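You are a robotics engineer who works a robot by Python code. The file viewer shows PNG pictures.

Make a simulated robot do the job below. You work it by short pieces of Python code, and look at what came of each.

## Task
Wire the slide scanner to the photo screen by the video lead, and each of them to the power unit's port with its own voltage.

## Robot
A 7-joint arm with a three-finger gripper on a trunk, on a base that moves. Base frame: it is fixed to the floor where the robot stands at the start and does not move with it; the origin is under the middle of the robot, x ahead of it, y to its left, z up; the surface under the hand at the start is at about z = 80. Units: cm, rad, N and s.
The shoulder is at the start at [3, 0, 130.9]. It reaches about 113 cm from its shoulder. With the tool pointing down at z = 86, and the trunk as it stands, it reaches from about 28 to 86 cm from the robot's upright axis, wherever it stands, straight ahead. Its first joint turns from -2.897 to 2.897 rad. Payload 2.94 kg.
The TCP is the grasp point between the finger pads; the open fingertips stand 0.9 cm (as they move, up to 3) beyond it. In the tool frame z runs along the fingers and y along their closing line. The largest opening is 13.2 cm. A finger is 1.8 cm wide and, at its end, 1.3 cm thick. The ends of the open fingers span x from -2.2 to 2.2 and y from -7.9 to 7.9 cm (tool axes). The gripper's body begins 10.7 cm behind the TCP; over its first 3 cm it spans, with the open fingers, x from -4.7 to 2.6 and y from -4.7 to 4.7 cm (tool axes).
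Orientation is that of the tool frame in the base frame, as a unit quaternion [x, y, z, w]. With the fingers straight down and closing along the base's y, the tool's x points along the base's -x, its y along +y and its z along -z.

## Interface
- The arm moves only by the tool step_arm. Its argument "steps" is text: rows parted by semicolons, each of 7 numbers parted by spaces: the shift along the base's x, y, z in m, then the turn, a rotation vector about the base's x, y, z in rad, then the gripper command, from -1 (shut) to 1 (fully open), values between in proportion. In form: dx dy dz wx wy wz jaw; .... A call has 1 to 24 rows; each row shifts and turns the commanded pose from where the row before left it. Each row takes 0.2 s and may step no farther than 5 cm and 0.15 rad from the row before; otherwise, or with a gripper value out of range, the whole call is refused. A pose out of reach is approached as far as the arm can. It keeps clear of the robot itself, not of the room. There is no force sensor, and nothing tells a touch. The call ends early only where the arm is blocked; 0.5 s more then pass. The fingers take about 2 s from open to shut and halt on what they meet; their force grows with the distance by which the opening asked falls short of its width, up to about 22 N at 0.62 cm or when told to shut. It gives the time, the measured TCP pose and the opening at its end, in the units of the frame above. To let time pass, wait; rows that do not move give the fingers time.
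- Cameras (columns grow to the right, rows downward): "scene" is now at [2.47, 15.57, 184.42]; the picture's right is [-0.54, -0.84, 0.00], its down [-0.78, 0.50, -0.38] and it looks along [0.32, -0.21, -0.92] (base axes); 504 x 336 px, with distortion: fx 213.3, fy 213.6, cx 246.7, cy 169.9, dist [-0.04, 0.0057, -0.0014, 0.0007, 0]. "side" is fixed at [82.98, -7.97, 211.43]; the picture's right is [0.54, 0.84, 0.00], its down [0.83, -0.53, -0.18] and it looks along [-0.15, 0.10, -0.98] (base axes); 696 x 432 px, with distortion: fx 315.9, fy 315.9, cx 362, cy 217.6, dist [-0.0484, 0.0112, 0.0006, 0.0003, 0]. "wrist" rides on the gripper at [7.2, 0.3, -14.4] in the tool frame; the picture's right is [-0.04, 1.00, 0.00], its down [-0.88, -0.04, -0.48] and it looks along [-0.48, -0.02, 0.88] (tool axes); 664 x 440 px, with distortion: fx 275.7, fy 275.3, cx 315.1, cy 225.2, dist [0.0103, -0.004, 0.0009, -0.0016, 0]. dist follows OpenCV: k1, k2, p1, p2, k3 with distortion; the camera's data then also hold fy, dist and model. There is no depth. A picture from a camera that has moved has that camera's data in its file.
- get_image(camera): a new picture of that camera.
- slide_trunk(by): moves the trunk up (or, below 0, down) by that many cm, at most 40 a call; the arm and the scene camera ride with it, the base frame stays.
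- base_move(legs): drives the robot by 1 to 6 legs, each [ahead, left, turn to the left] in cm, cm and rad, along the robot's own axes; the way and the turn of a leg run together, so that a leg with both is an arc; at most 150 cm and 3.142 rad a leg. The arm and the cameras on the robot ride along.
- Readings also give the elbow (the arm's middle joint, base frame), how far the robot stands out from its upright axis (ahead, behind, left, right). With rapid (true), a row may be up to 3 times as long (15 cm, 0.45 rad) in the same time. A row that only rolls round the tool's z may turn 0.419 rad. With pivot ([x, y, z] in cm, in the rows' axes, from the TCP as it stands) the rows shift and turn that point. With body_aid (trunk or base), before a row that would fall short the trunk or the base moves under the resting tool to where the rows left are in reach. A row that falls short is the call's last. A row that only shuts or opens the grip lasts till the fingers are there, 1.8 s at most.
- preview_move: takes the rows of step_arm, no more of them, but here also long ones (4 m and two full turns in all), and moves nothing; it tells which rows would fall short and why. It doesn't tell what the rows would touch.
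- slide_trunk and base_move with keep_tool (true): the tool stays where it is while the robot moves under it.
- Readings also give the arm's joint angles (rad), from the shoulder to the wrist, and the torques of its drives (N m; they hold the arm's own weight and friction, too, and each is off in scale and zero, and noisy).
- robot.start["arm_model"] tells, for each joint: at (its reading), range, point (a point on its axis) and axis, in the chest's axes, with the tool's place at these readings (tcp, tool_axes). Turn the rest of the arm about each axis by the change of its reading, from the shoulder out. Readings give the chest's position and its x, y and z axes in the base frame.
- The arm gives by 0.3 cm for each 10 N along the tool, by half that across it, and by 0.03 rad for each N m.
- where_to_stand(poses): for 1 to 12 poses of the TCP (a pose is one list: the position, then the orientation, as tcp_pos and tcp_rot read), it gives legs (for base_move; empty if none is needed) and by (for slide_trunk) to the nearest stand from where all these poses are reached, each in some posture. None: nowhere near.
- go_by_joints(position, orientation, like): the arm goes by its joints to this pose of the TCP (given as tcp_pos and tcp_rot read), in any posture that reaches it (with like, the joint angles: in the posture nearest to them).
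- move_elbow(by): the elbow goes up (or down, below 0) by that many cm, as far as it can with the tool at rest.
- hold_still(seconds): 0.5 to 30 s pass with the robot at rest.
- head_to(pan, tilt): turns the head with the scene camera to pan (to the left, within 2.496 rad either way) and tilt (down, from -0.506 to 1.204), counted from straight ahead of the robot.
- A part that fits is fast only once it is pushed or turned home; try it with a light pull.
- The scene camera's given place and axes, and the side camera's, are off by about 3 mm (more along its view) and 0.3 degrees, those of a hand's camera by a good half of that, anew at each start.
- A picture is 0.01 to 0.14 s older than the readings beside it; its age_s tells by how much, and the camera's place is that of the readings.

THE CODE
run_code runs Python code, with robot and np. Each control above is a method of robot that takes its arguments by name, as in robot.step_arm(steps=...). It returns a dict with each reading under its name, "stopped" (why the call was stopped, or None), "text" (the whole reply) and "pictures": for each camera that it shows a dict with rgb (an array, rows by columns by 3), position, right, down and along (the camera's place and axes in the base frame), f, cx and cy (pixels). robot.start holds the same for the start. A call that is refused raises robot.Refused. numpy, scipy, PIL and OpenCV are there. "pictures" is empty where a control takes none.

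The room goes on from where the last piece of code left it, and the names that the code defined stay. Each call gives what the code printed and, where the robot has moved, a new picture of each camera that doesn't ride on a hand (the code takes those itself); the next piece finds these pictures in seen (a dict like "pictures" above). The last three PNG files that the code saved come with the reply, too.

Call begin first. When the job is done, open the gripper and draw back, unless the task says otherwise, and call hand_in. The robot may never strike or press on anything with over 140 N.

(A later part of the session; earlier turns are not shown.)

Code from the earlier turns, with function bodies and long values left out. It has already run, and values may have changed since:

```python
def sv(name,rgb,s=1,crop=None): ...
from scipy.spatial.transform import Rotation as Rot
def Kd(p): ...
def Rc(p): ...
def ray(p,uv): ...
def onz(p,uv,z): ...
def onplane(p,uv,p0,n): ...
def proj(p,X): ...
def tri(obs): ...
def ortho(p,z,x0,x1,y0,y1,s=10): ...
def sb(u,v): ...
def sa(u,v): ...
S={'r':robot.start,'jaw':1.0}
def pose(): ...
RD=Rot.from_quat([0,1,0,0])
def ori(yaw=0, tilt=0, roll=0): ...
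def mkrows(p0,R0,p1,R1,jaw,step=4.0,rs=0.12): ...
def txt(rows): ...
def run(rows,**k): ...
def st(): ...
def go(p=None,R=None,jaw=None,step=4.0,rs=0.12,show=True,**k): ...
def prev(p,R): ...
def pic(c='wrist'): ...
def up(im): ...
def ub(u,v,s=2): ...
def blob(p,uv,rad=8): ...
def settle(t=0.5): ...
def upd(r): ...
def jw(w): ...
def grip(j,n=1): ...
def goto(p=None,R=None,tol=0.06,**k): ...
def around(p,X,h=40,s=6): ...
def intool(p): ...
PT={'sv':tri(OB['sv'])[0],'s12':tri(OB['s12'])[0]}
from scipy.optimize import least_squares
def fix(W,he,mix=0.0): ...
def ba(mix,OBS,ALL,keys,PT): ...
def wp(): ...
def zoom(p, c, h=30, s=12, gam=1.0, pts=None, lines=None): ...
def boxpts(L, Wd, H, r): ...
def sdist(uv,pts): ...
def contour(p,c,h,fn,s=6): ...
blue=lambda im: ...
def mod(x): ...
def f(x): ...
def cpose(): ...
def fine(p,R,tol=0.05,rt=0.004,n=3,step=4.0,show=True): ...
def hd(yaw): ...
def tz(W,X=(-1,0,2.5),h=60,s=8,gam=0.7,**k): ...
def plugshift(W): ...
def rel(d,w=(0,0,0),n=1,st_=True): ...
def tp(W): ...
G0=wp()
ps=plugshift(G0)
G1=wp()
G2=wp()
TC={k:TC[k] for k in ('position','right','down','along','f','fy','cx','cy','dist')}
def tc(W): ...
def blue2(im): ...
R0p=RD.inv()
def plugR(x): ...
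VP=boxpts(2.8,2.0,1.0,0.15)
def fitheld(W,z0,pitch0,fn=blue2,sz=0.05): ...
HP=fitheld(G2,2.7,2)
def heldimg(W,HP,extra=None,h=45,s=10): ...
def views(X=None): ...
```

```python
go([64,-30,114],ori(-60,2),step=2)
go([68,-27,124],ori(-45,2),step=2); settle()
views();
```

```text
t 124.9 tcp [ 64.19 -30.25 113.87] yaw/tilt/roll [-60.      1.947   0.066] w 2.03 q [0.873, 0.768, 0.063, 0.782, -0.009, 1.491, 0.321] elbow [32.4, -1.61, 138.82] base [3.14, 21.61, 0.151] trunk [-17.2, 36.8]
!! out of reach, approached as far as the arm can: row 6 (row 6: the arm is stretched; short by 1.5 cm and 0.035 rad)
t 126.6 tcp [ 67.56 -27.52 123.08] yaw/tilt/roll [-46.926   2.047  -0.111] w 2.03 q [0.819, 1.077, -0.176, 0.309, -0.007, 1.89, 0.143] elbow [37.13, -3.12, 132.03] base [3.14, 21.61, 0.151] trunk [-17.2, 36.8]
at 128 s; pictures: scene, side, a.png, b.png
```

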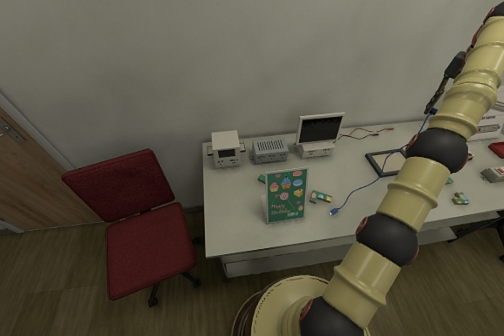

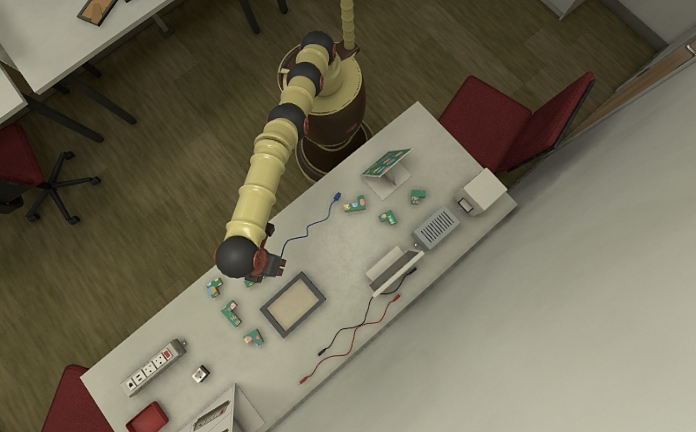

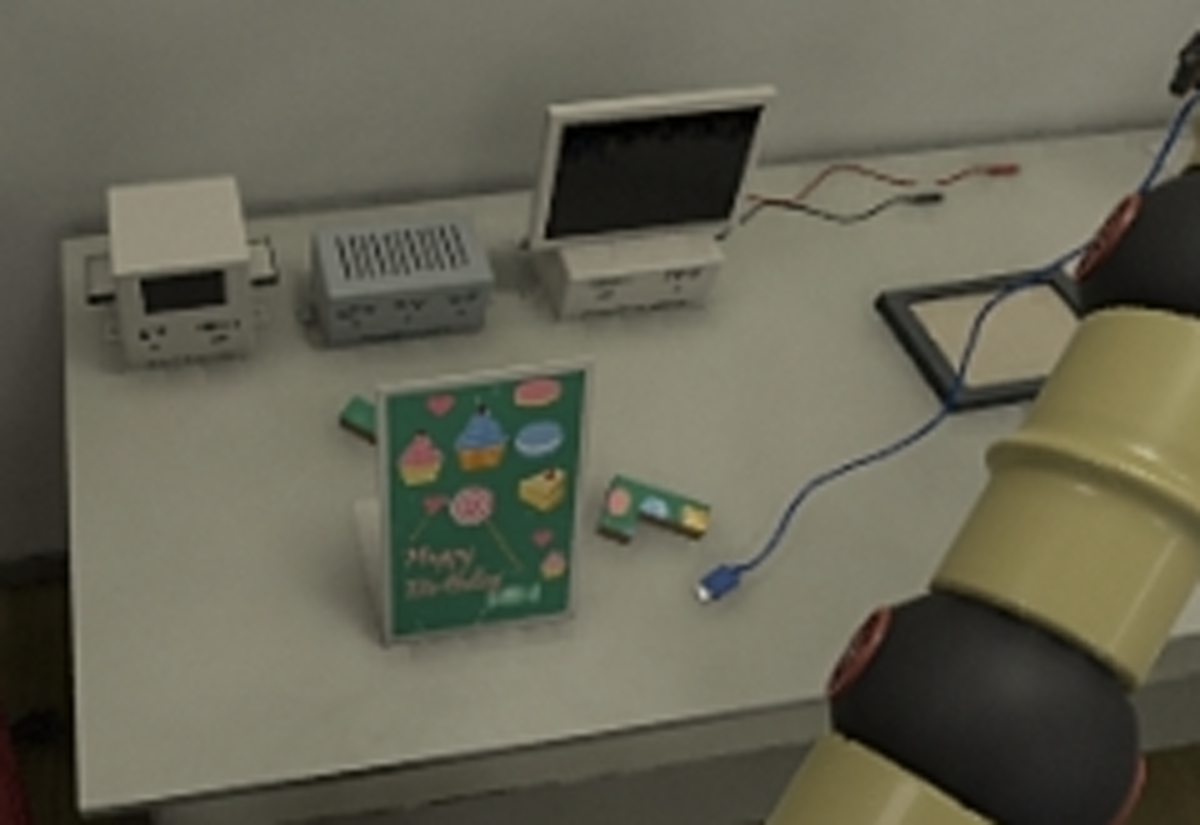

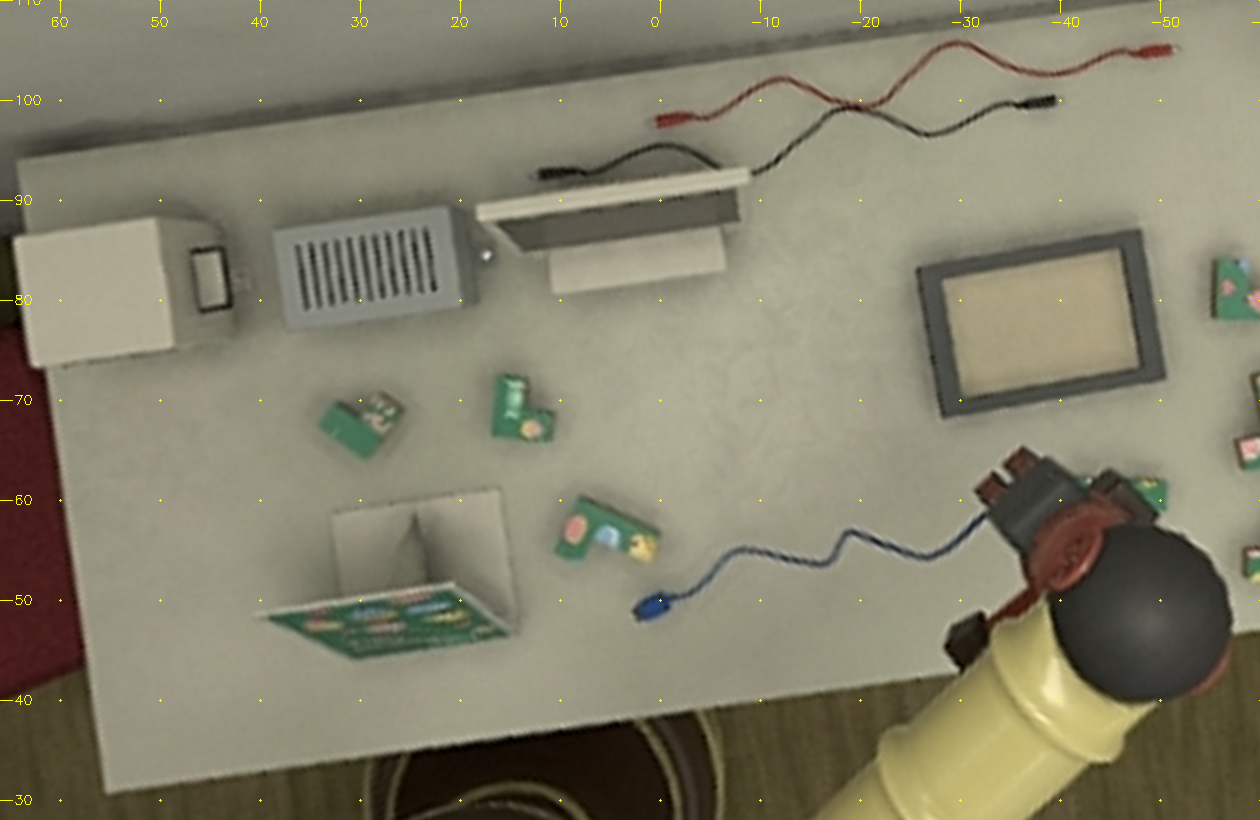

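```python
go([63,-25,122],ori(-47,2),step=2)
upd(robot.slide_trunk(by=18)); st()
go([62,-18,141],ori(10,2),step=2,rs=0.08)
go([62,-16,141],ori(65,2),step=2,rs=0.08); settle(1.5)
def views(crop=(170,60,470,280)):
    a=pic('scene'); b=pic('side')
    sv('a.png',a['rgb'],4,crop); sv('b.png',ortho(b,80,28,110,-60,66,10)); return a,b
a,b=views(); W=wp(); sv('c.png',up(W['rgb']),2)
```

```text
t 129.7 tcp [ 62.73 -24.7  121.93] yaw/tilt/roll [-47.025   2.165   0.192] w 2.03 q [0.833, 0.63, 0.044, 0.869, 0.0, 1.559, 0.133] elbow [29.59, 2.14, 143.75] base [3.14, 21.61, 0.151] trunk [-17.2, 36.8]
t 132.8 tcp [ 62.66 -24.71 139.81] yaw/tilt/roll [-47.026   2.06    0.147] w 2.03 q [0.834, 0.632, 0.038, 0.871, 0.0, 1.56, 0.133] elbow [29.53, 2.49, 161.61] base [3.14, 21.61, 0.151] trunk [-35.2, 18.8]
t 136.7 tcp [ 62.18 -17.98 141.  ] yaw/tilt/roll [10.101  1.628  0.201] w 2.03 q [0.773, 0.489, 0.086, 1.019, 0.024, 1.525, -0.805] elbow [27.35, 6.4, 164.93] base [3.14, 21.61, 0.151] trunk [-35.2, 18.8]
t 139.4 tcp [ 61.86 -16.14 141.  ] yaw/tilt/roll [64.995  2.321  0.017] w 2.03 q [0.759, 0.466, 0.098, 1.038, 0.04, 1.541, -1.749] elbow [26.81, 7.02, 165.71] base [3.14, 21.61, 0.151] trunk [-35.2, 18.8]
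at 141 s; pictures: scene, side, a.png, b.png, c.png
```

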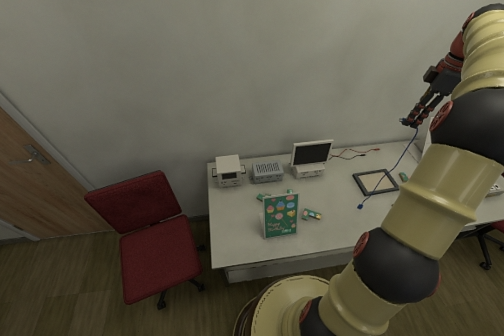

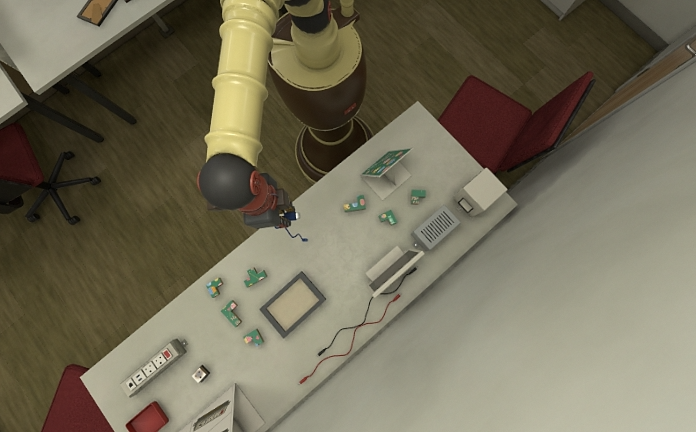

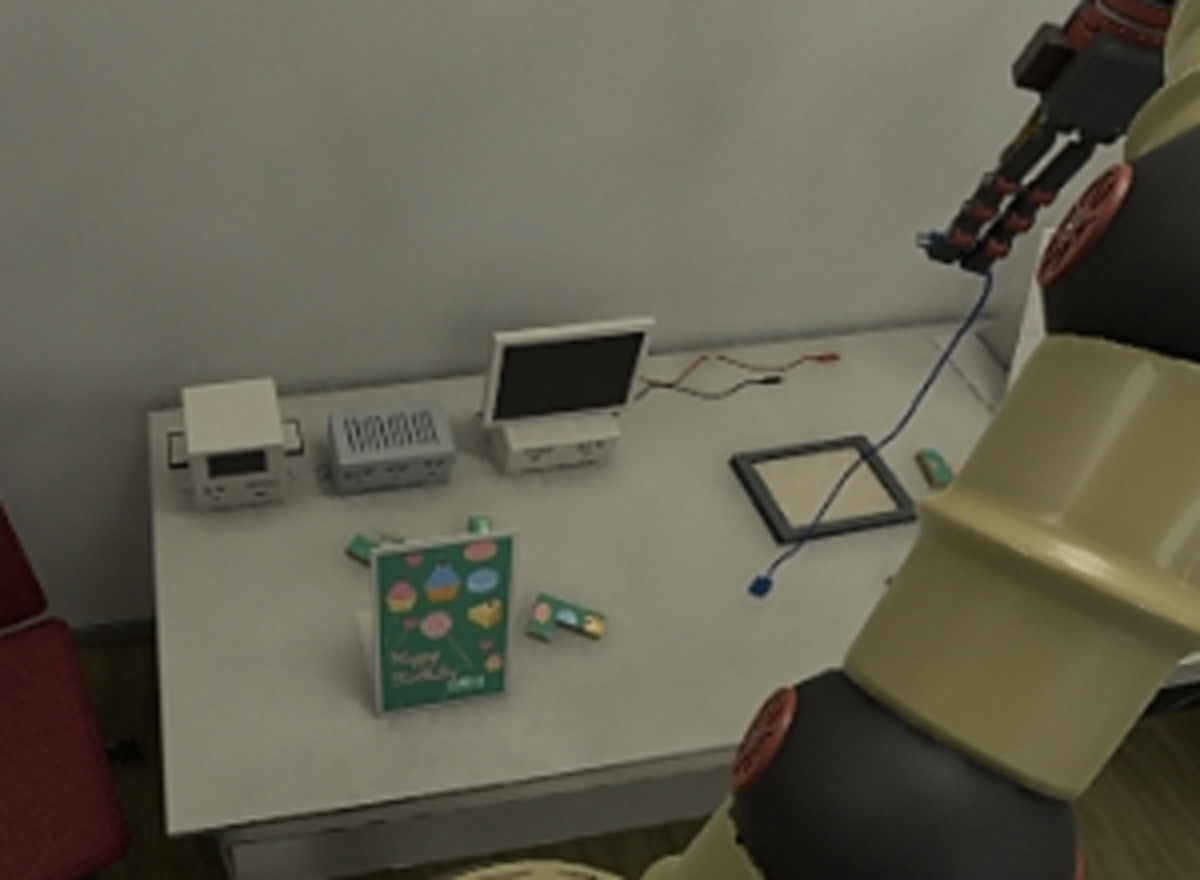

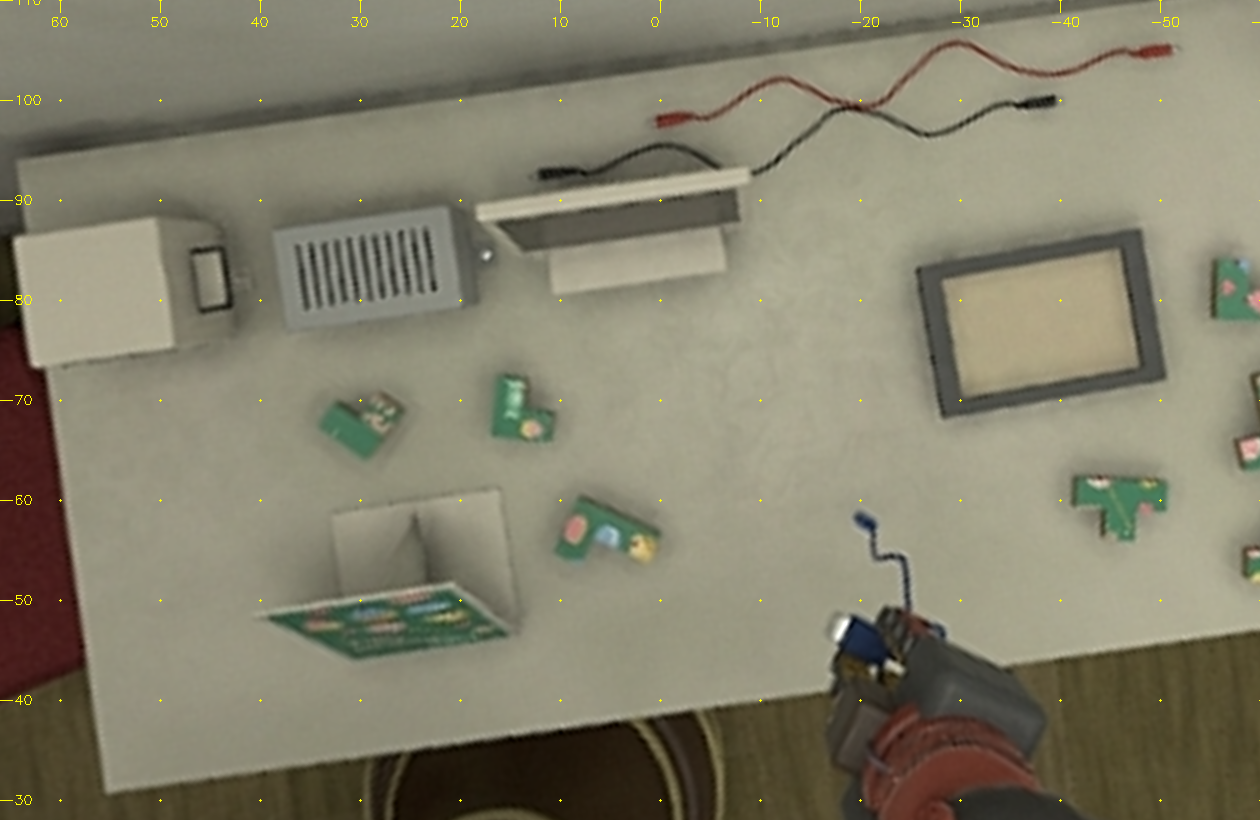

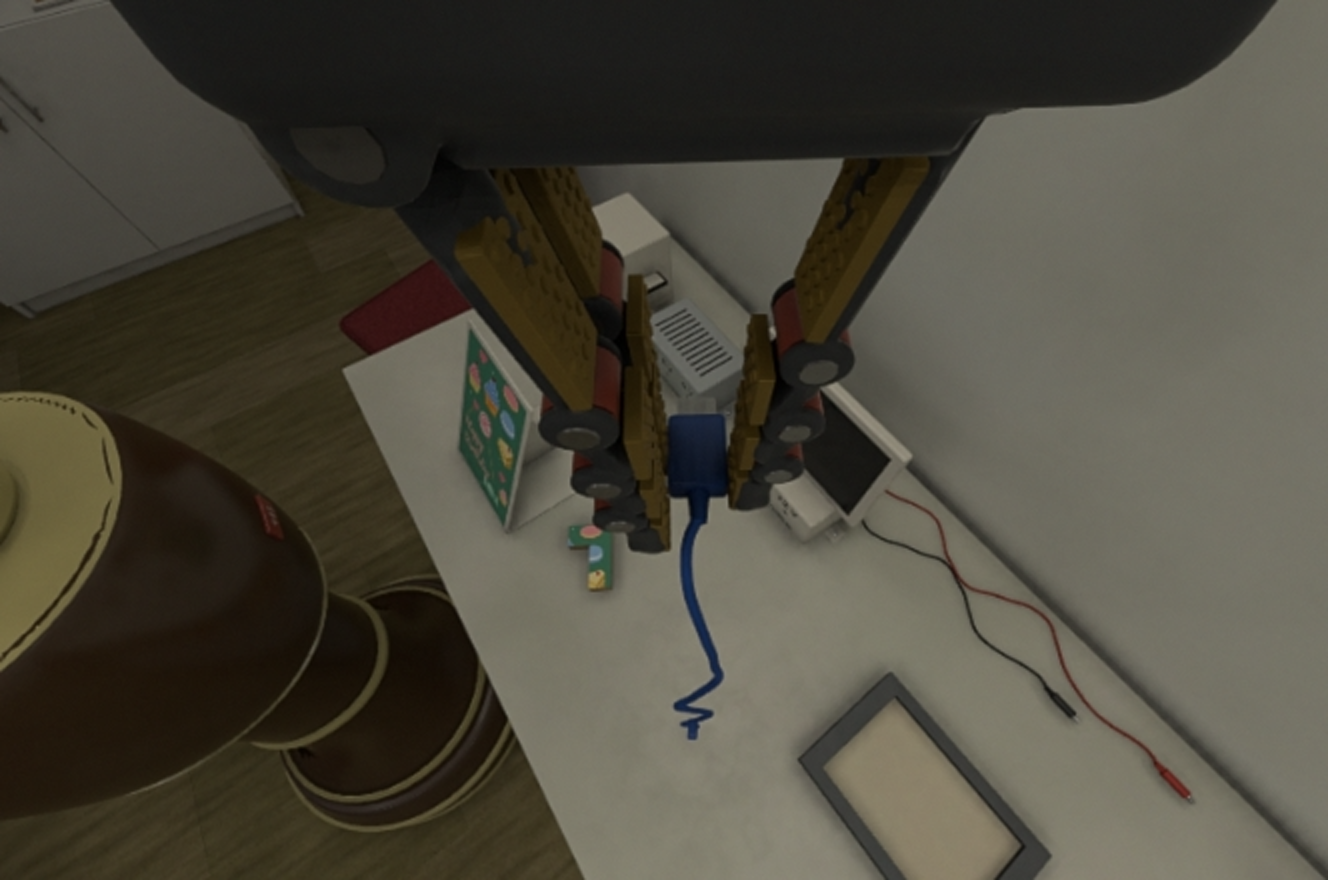

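```python
X,e=tri([(a,(170+760/4,60+587/4)),(b,proj(b,[58,-20.5,80])[0]),(W,ub(692,732))]); print(X,e)
sv('a.png',np.hstack([around(a,X,16,15),around(b,X,16,15),zoom(W,proj(W,X)[0],16,15,0.7)[0]]))
print(fitheld(W,2.7,2))
```

```text
[ 58.751 -20.423  84.363] [0.373, 0.345, 0.174]
[-2.448  0.131  2.743  0.475  1.88   0.208]
at 141 s; pictures: a.png
```

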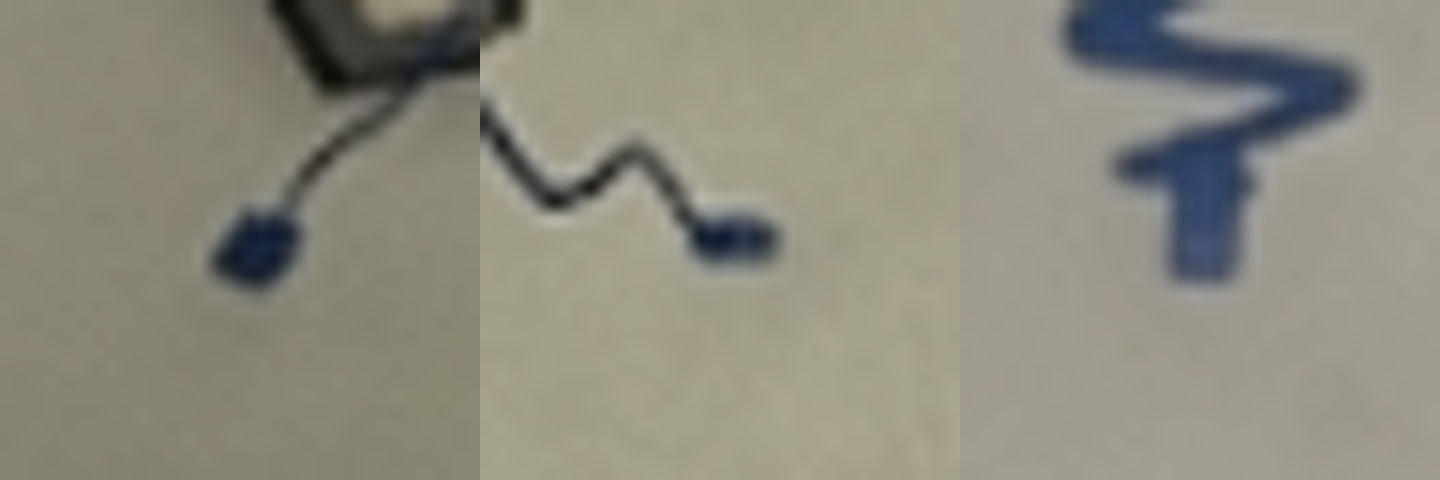

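```python
go([60,-29,141],ori(65,2),step=1.5); settle(1.5)
go([59.5,-28,138],ori(65,2),step=1)
go([55,-21,131],ori(65,2),step=1); settle()
a,b=views()
```

```text
t 143.6 tcp [ 60.21 -28.98 140.98] yaw/tilt/roll [65.504  2.003 -0.063] w 2.03 q [0.913, 0.738, -0.005, 0.716, 0.035, 1.698, -1.904] elbow [29.66, -1.2, 159.26] base [3.14, 21.61, 0.151] trunk [-35.2, 18.8]
t 146.7 tcp [ 59.24 -28.06 138.12] yaw/tilt/roll [64.995  2.163 -0.019] w 2.03 q [0.911, 0.646, 0.063, 0.857, 0.035, 1.585, -1.899] elbow [28.55, 0.31, 160.97] base [3.14, 21.61, 0.151] trunk [-35.2, 18.8]
t 149.6 tcp [ 54.97 -20.77 130.84] yaw/tilt/roll [64.995  2.163 -0.019] w 2.03 q [0.876, 0.353, 0.244, 1.265, 0.037, 1.286, -1.874] elbow [23.72, 6.0, 165.78] base [3.14, 21.61, 0.151] trunk [-35.2, 18.8]
at 151 s; pictures: scene, side, a.png, b.png
```

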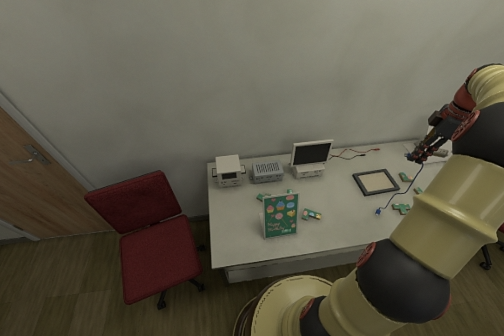

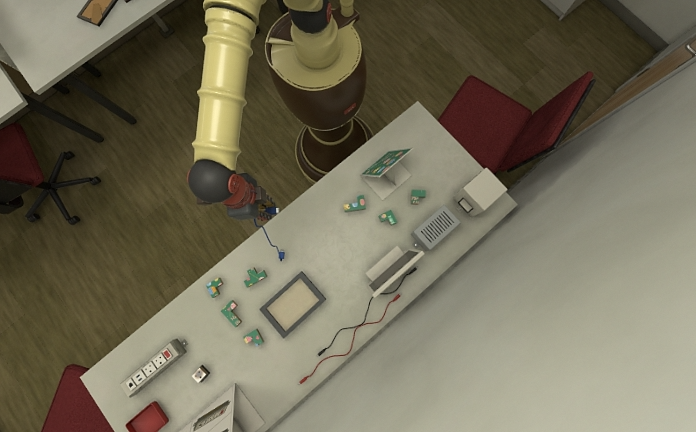

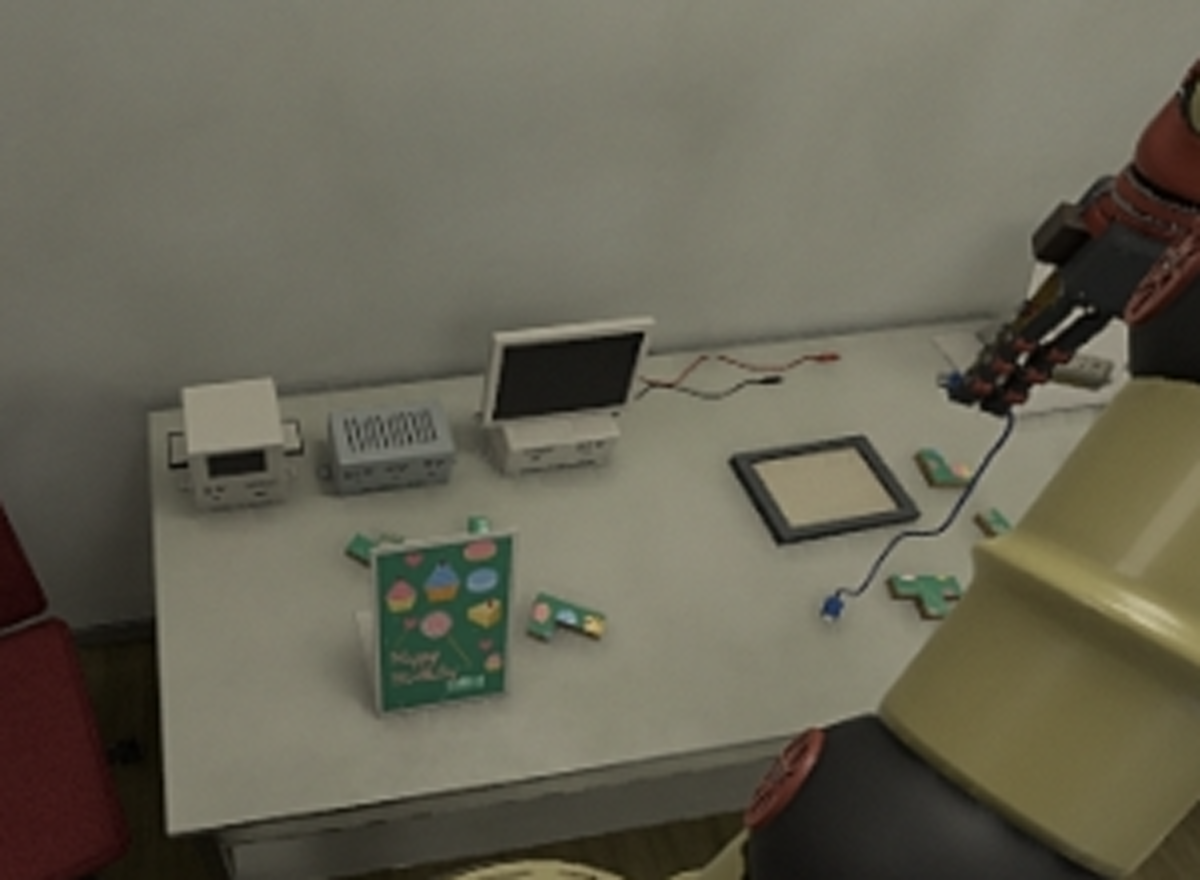

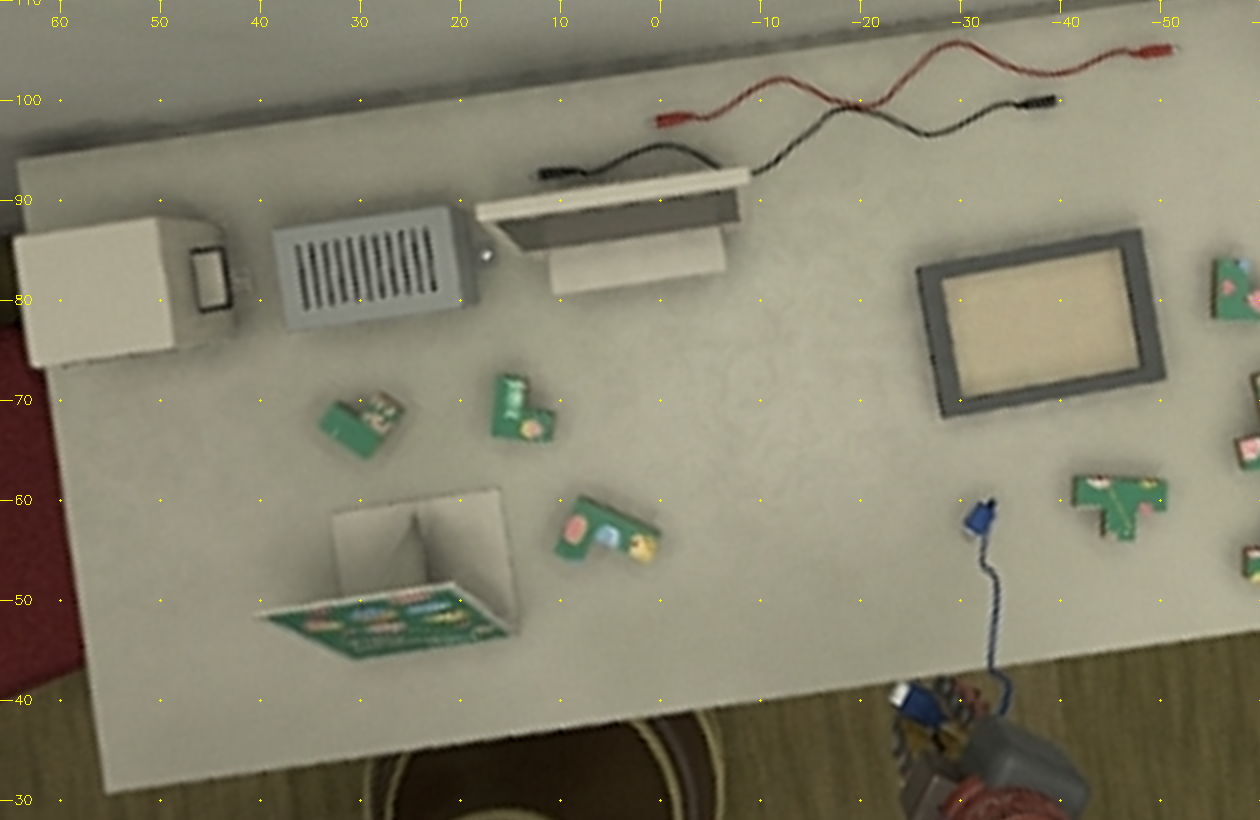

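```python
go([66,-15,121],ori(50,2),step=1.5)
go([71,-6,104],ori(28,2),step=1.5)
go([73,3,90],ori(8,2),step=1.5); settle()
a,b=views()
```

```text
t 153.7 tcp [ 66.04 -15.07 121.  ] yaw/tilt/roll [49.904  1.944  0.106] w 2.03 q [0.71, 0.517, 0.281, 1.182, 0.038, 1.152, -1.454] elbow [31.38, 5.8, 160.98] base [3.14, 21.61, 0.151] trunk [-35.2, 18.8]
t 157.7 tcp [ 70.96  -6.23 104.23] yaw/tilt/roll [27.793  2.114 -0.05 ] w 2.03 q [0.564, 0.639, 0.405, 1.211, 0.042, 0.857, -0.932] elbow [37.63, 7.76, 154.37] base [3.14, 21.61, 0.151] trunk [-35.2, 18.8]
t 160.7 tcp [73.1   3.21 89.95] yaw/tilt/roll [8.036 1.968 0.207] w 2.03 q [0.424, 0.805, 0.483, 1.168, 0.03, 0.651, -0.445] elbow [43.45, 10.95, 146.28] base [3.14, 21.61, 0.151] trunk [-35.2, 18.8]
at 161 s; pictures: scene, side, a.png, b.png
```

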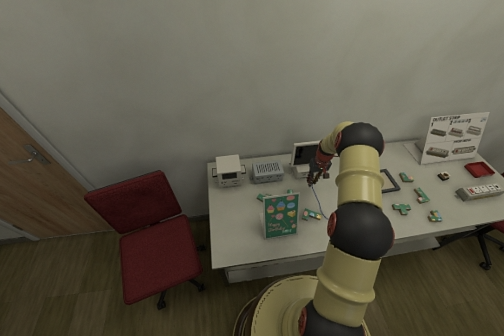

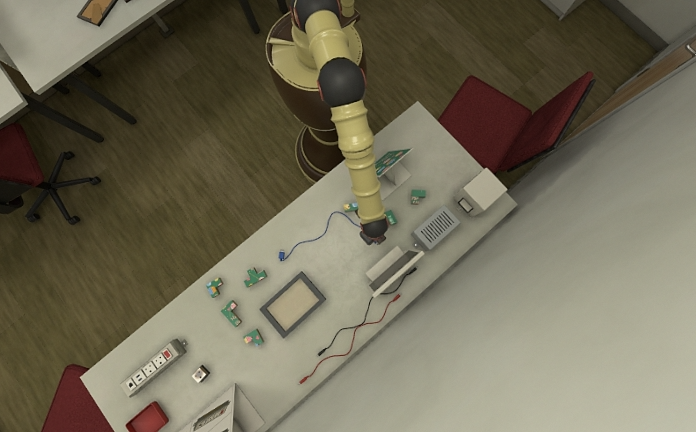

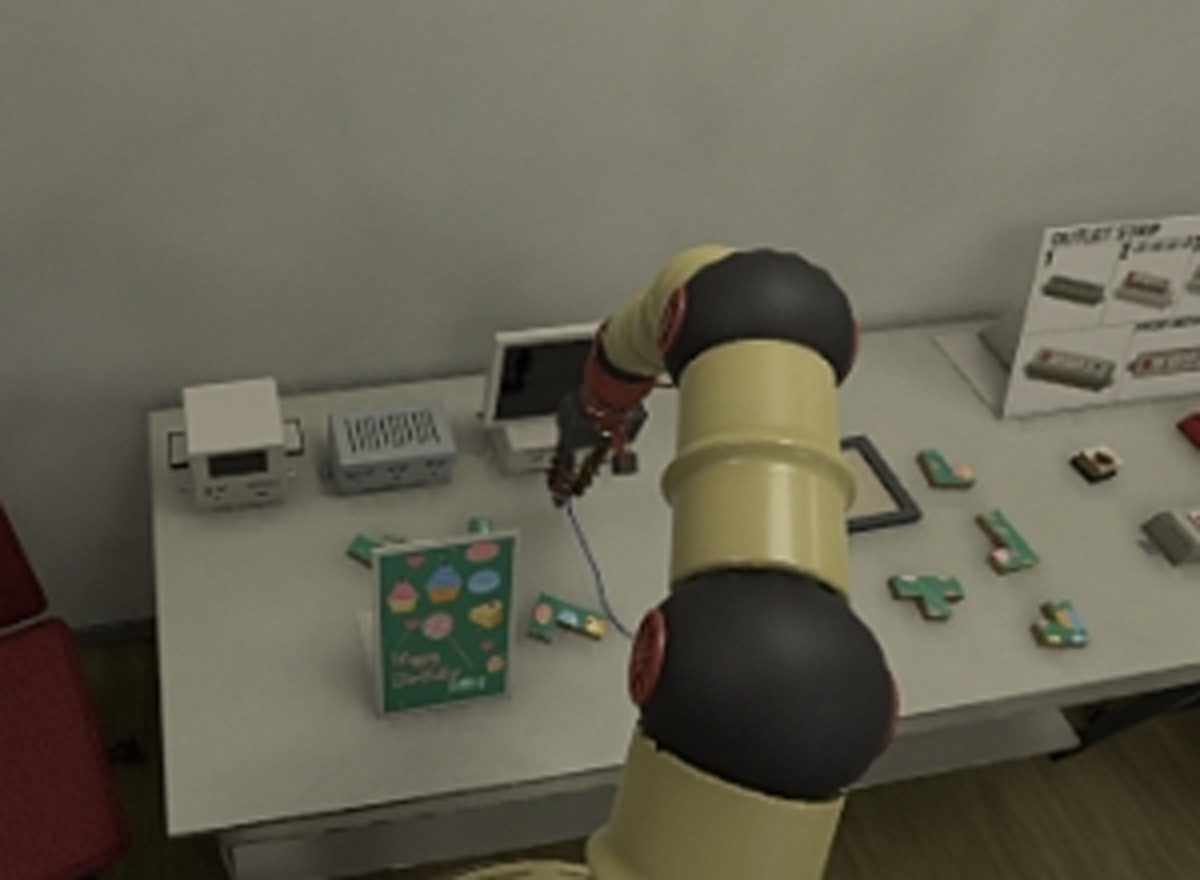

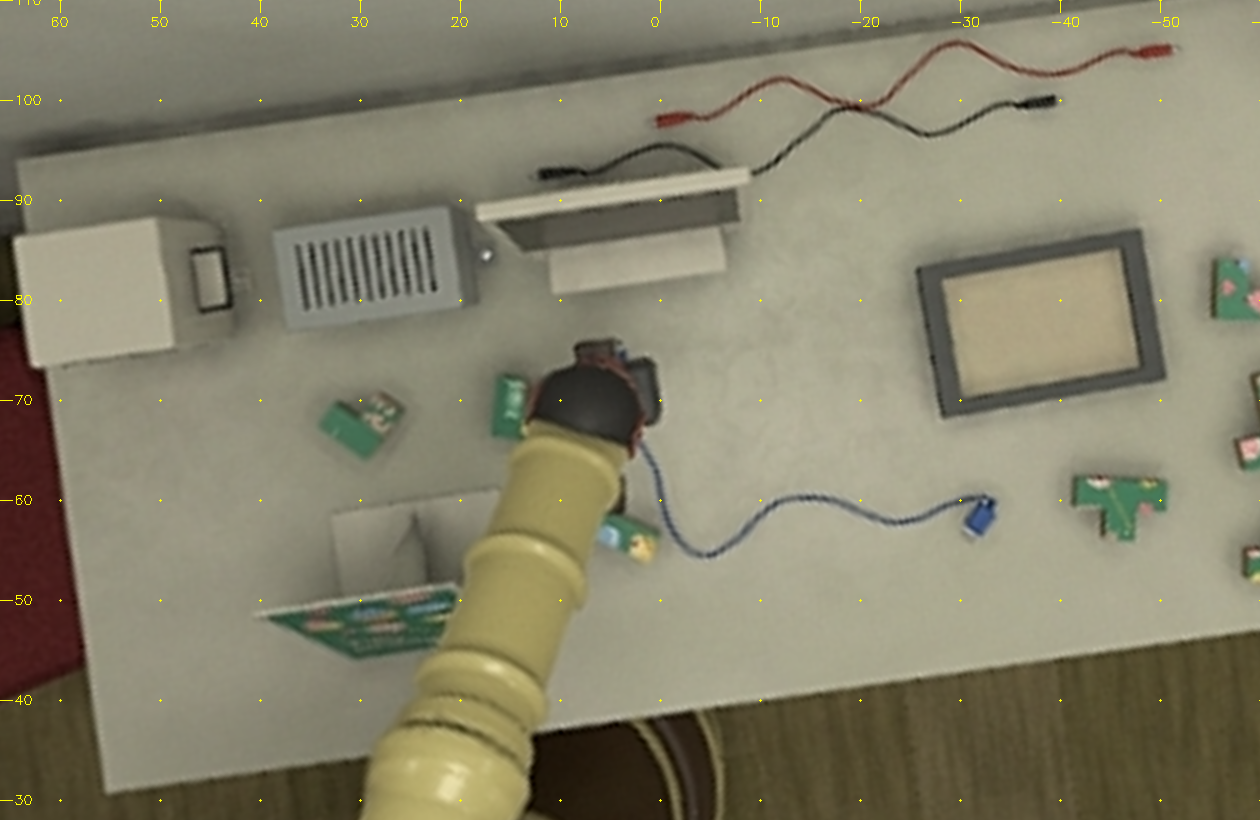

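```python
YF=8.1; N=hd(YF); L_=hd(YF+90); UZ=np.array([0,0,1.])
def tgt(k,gap,HP,dy=0,dz=0):
    R=Rot.from_euler('z',YF,degrees=True)*plugR(HP).inv()
    return PT[k]-N*gap+L_*dy+UZ*dz-R.apply(HP[:3]),R
def avgpose(W):
    (p1,R1),(p2,R2)=W['tcp'],W['tcp0']
    return (p1+p2)/2, Rot.from_rotvec((R2*R1.inv()).as_rotvec()*0.4)*R1
def mv(p,R,step=2.0):
    p0,R0=avgpose(wp()); r=run(mkrows(p0,R0,p,R,S['jaw'],step)); settle(); return wp()
def face(v): return np.array([v@N,v@L_,v[2]])
def report(W,k,HP,rad=6,det=True):
    p,R=avgpose(W); Pl=p+R.apply(HP[:3]); Rp=R*plugR(HP)
    out='body front rel port (n,l,z) by readings %s  ang(yaw,pitch,roll) %s'%(face(Pl-PT[k]),(Rot.from_euler('z',-YF,degrees=True)*Rp).as_euler('zyx',degrees=True))
    e=None
    if det:
        q=tc(W); uv=proj(q,R.inv().apply(PT[k]-p))[0]; c,ar=blob(q,uv,rad)
        o,v=ray(q,c); o=p+R.apply(o); v=R.apply(v)
        X=o+v*((PT[k]-o)@v); e=face(Pl-X)
        out+='\n   by picture %s px off %s area %.1f'%(e,c-uv,ar)
    print(out); return e
HP=fitheld(wp(),2.7,2); print(HP)
HP[4]=2.0;HP[5]=0; HP[3]=0.4
p,R=tgt('sv',3.5,HP); W=mv(p,R); report(W,'sv',HP); Wa=W
p,R=tgt('sv',2.2,HP); W=mv(p,R); report(W,'sv',HP)
sv('a.png',np.hstack([heldimg(Wa,HP,h=45,s=8),heldimg(W,HP,h=45,s=8)]))
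```

```text
[-2.489  0.148  2.724 -0.513  1.729  0.226]
body front rel port (n,l,z) by readings [-3.518  0.101 -0.025]  ang(yaw,pitch,roll) [ 0.028  0.196 -0.249]
   by picture [-3.589  0.11  -0.083] px off [-0.081  1.193] area 102.6
body front rel port (n,l,z) by readings [-2.258 -0.056 -0.065]  ang(yaw,pitch,roll) [-0.069 -0.074  0.085]
   by picture [-2.251  0.005 -0.061] px off [-0.81  -0.074] area 102.4
at 164 s; pictures: scene, side, a.png
```

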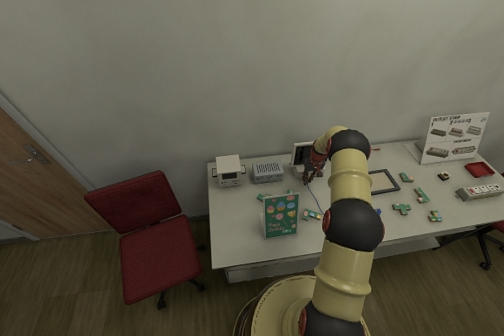

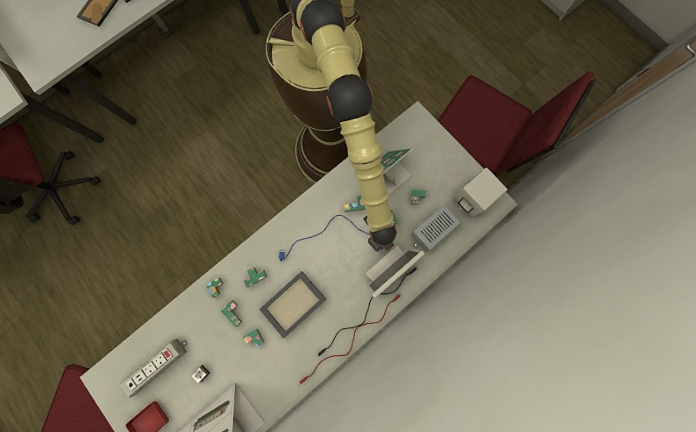

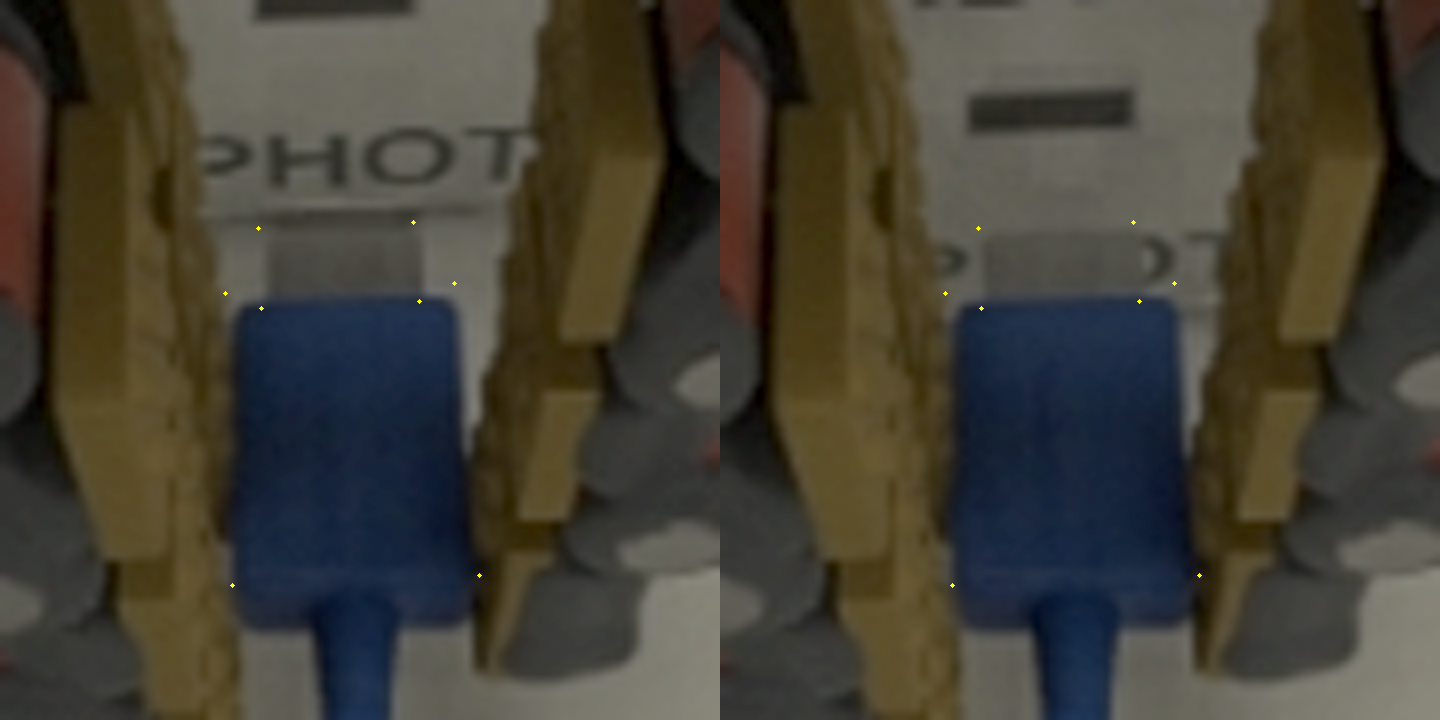

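```python
HP[1]=0.11; HP[0]=-2.45
def relf(n=0,l=0,z=0,k=1): return rel(N*n+L_*l+UZ*z,n=k)
relf(0.7,0.03,0.06,2); W=wp(); report(W,'sv',HP,5); Wa=W
relf(0.4,0,0,2); W=wp(); report(W,'sv',HP,det=False)
sv('a.png',np.hstack([heldimg(Wa,HP,h=30,s=12),heldimg(W,HP,h=30,s=12)]))
```

```text
body front rel port (n,l,z) by readings [-1.594 -0.061 -0.13 ]  ang(yaw,pitch,roll) [-0.105 -0.011 -0.016]
   by picture [-1.594 -0.077 -0.13 ] px off [ 0.219 -0.008] area 98.8
body front rel port (n,l,z) by readings [-1.223 -0.021  0.01 ]  ang(yaw,pitch,roll) [-0.003 -0.113  0.092]
at 166 s; pictures: scene, side, a.png
```

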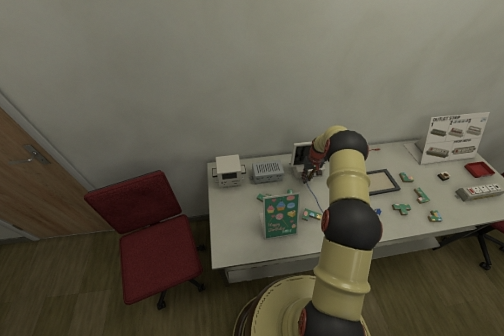

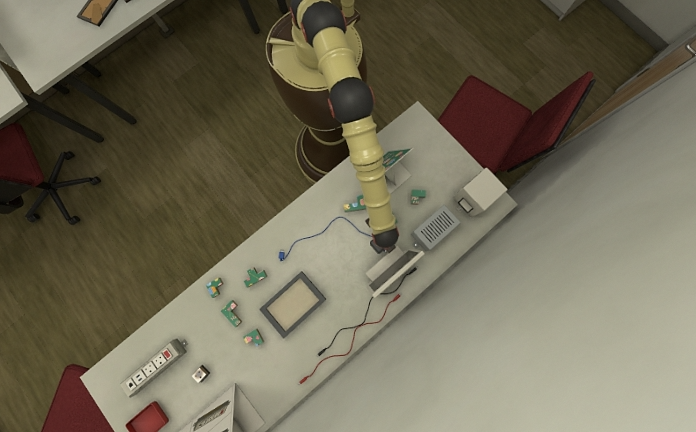

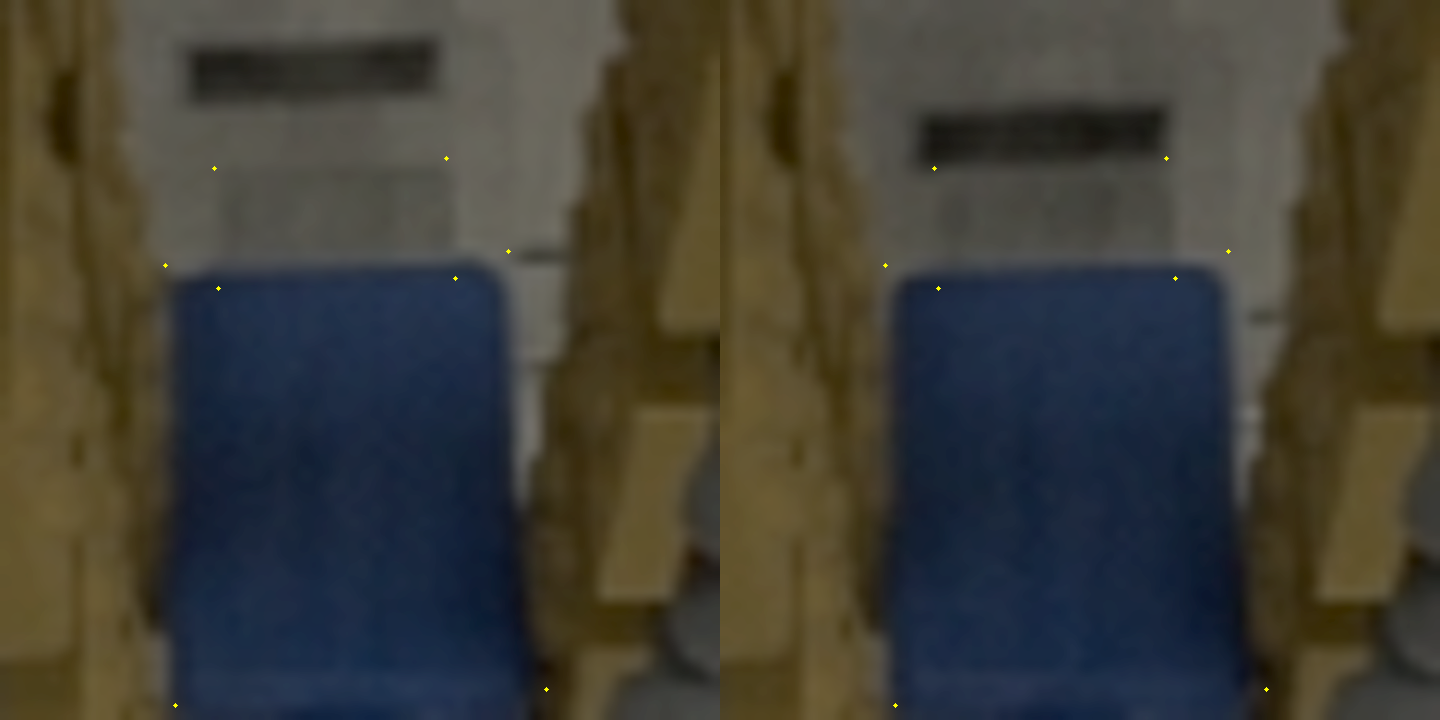

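```python
def tq(): return np.array(S['r']['joint torques'])
ims=[]
for n,l,z in [(0.2,0.06,0.02),(0.25,0,0),(0.25,0,0),(0.25,0,0)]:
    relf(n,l,z,2); W=wp(); report(W,'sv',HP,det=False); print(tq(),S['r']['gripper_width'],fitheld(W,2.7,2)); ims.append(heldimg(W,HP,h=30,s=10))
def grid(ims,n=2):
    while len(ims)%n: ims=ims+[ims[0]*0]
    return np.vstack([np.hstack(ims[i:i+n]) for i in range(0,len(ims),n)])
sv('a.png',grid(ims))
```

```text
body front rel port (n,l,z) by readings [-1.001 -0.062  0.03 ]  ang(yaw,pitch,roll) [-0.067 -0.111  0.096]
[  0.66 -40.39 -22.74 -10.83   0.29   0.1   -0.1 ] 2.03 [-2.458  0.136  2.737 -0.701  1.829  0.044]
body front rel port (n,l,z) by readings [-0.773 -0.032  0.018]  ang(yaw,pitch,roll) [ 0.04  -0.099  0.076]
[  0.46 -40.15 -22.77 -11.23   0.26   0.17  -0.07] 2.03 [-2.46   0.137  2.733 -0.732  1.824  0.018]
body front rel port (n,l,z) by readings [-0.607 -0.001 -0.142]  ang(yaw,pitch,roll) [-0.033  0.158  0.091]
[ -0.01 -42.73 -24.93 -13.23   0.4   -0.4   -0.04] 2.03 [-2.441  0.135  2.74  -0.804  1.919  0.05 ]
body front rel port (n,l,z) by readings [-0.522  0.074 -0.093]  ang(yaw,pitch,roll) [-0.083  0.391  0.156]
[ -0.76 -43.67 -26.07 -14.58   0.67  -1.22  -0.08] 2.03 [-2.439  0.14   2.743  0.405  1.782  0.258]
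at 171 s; pictures: scene, side, a.png
```

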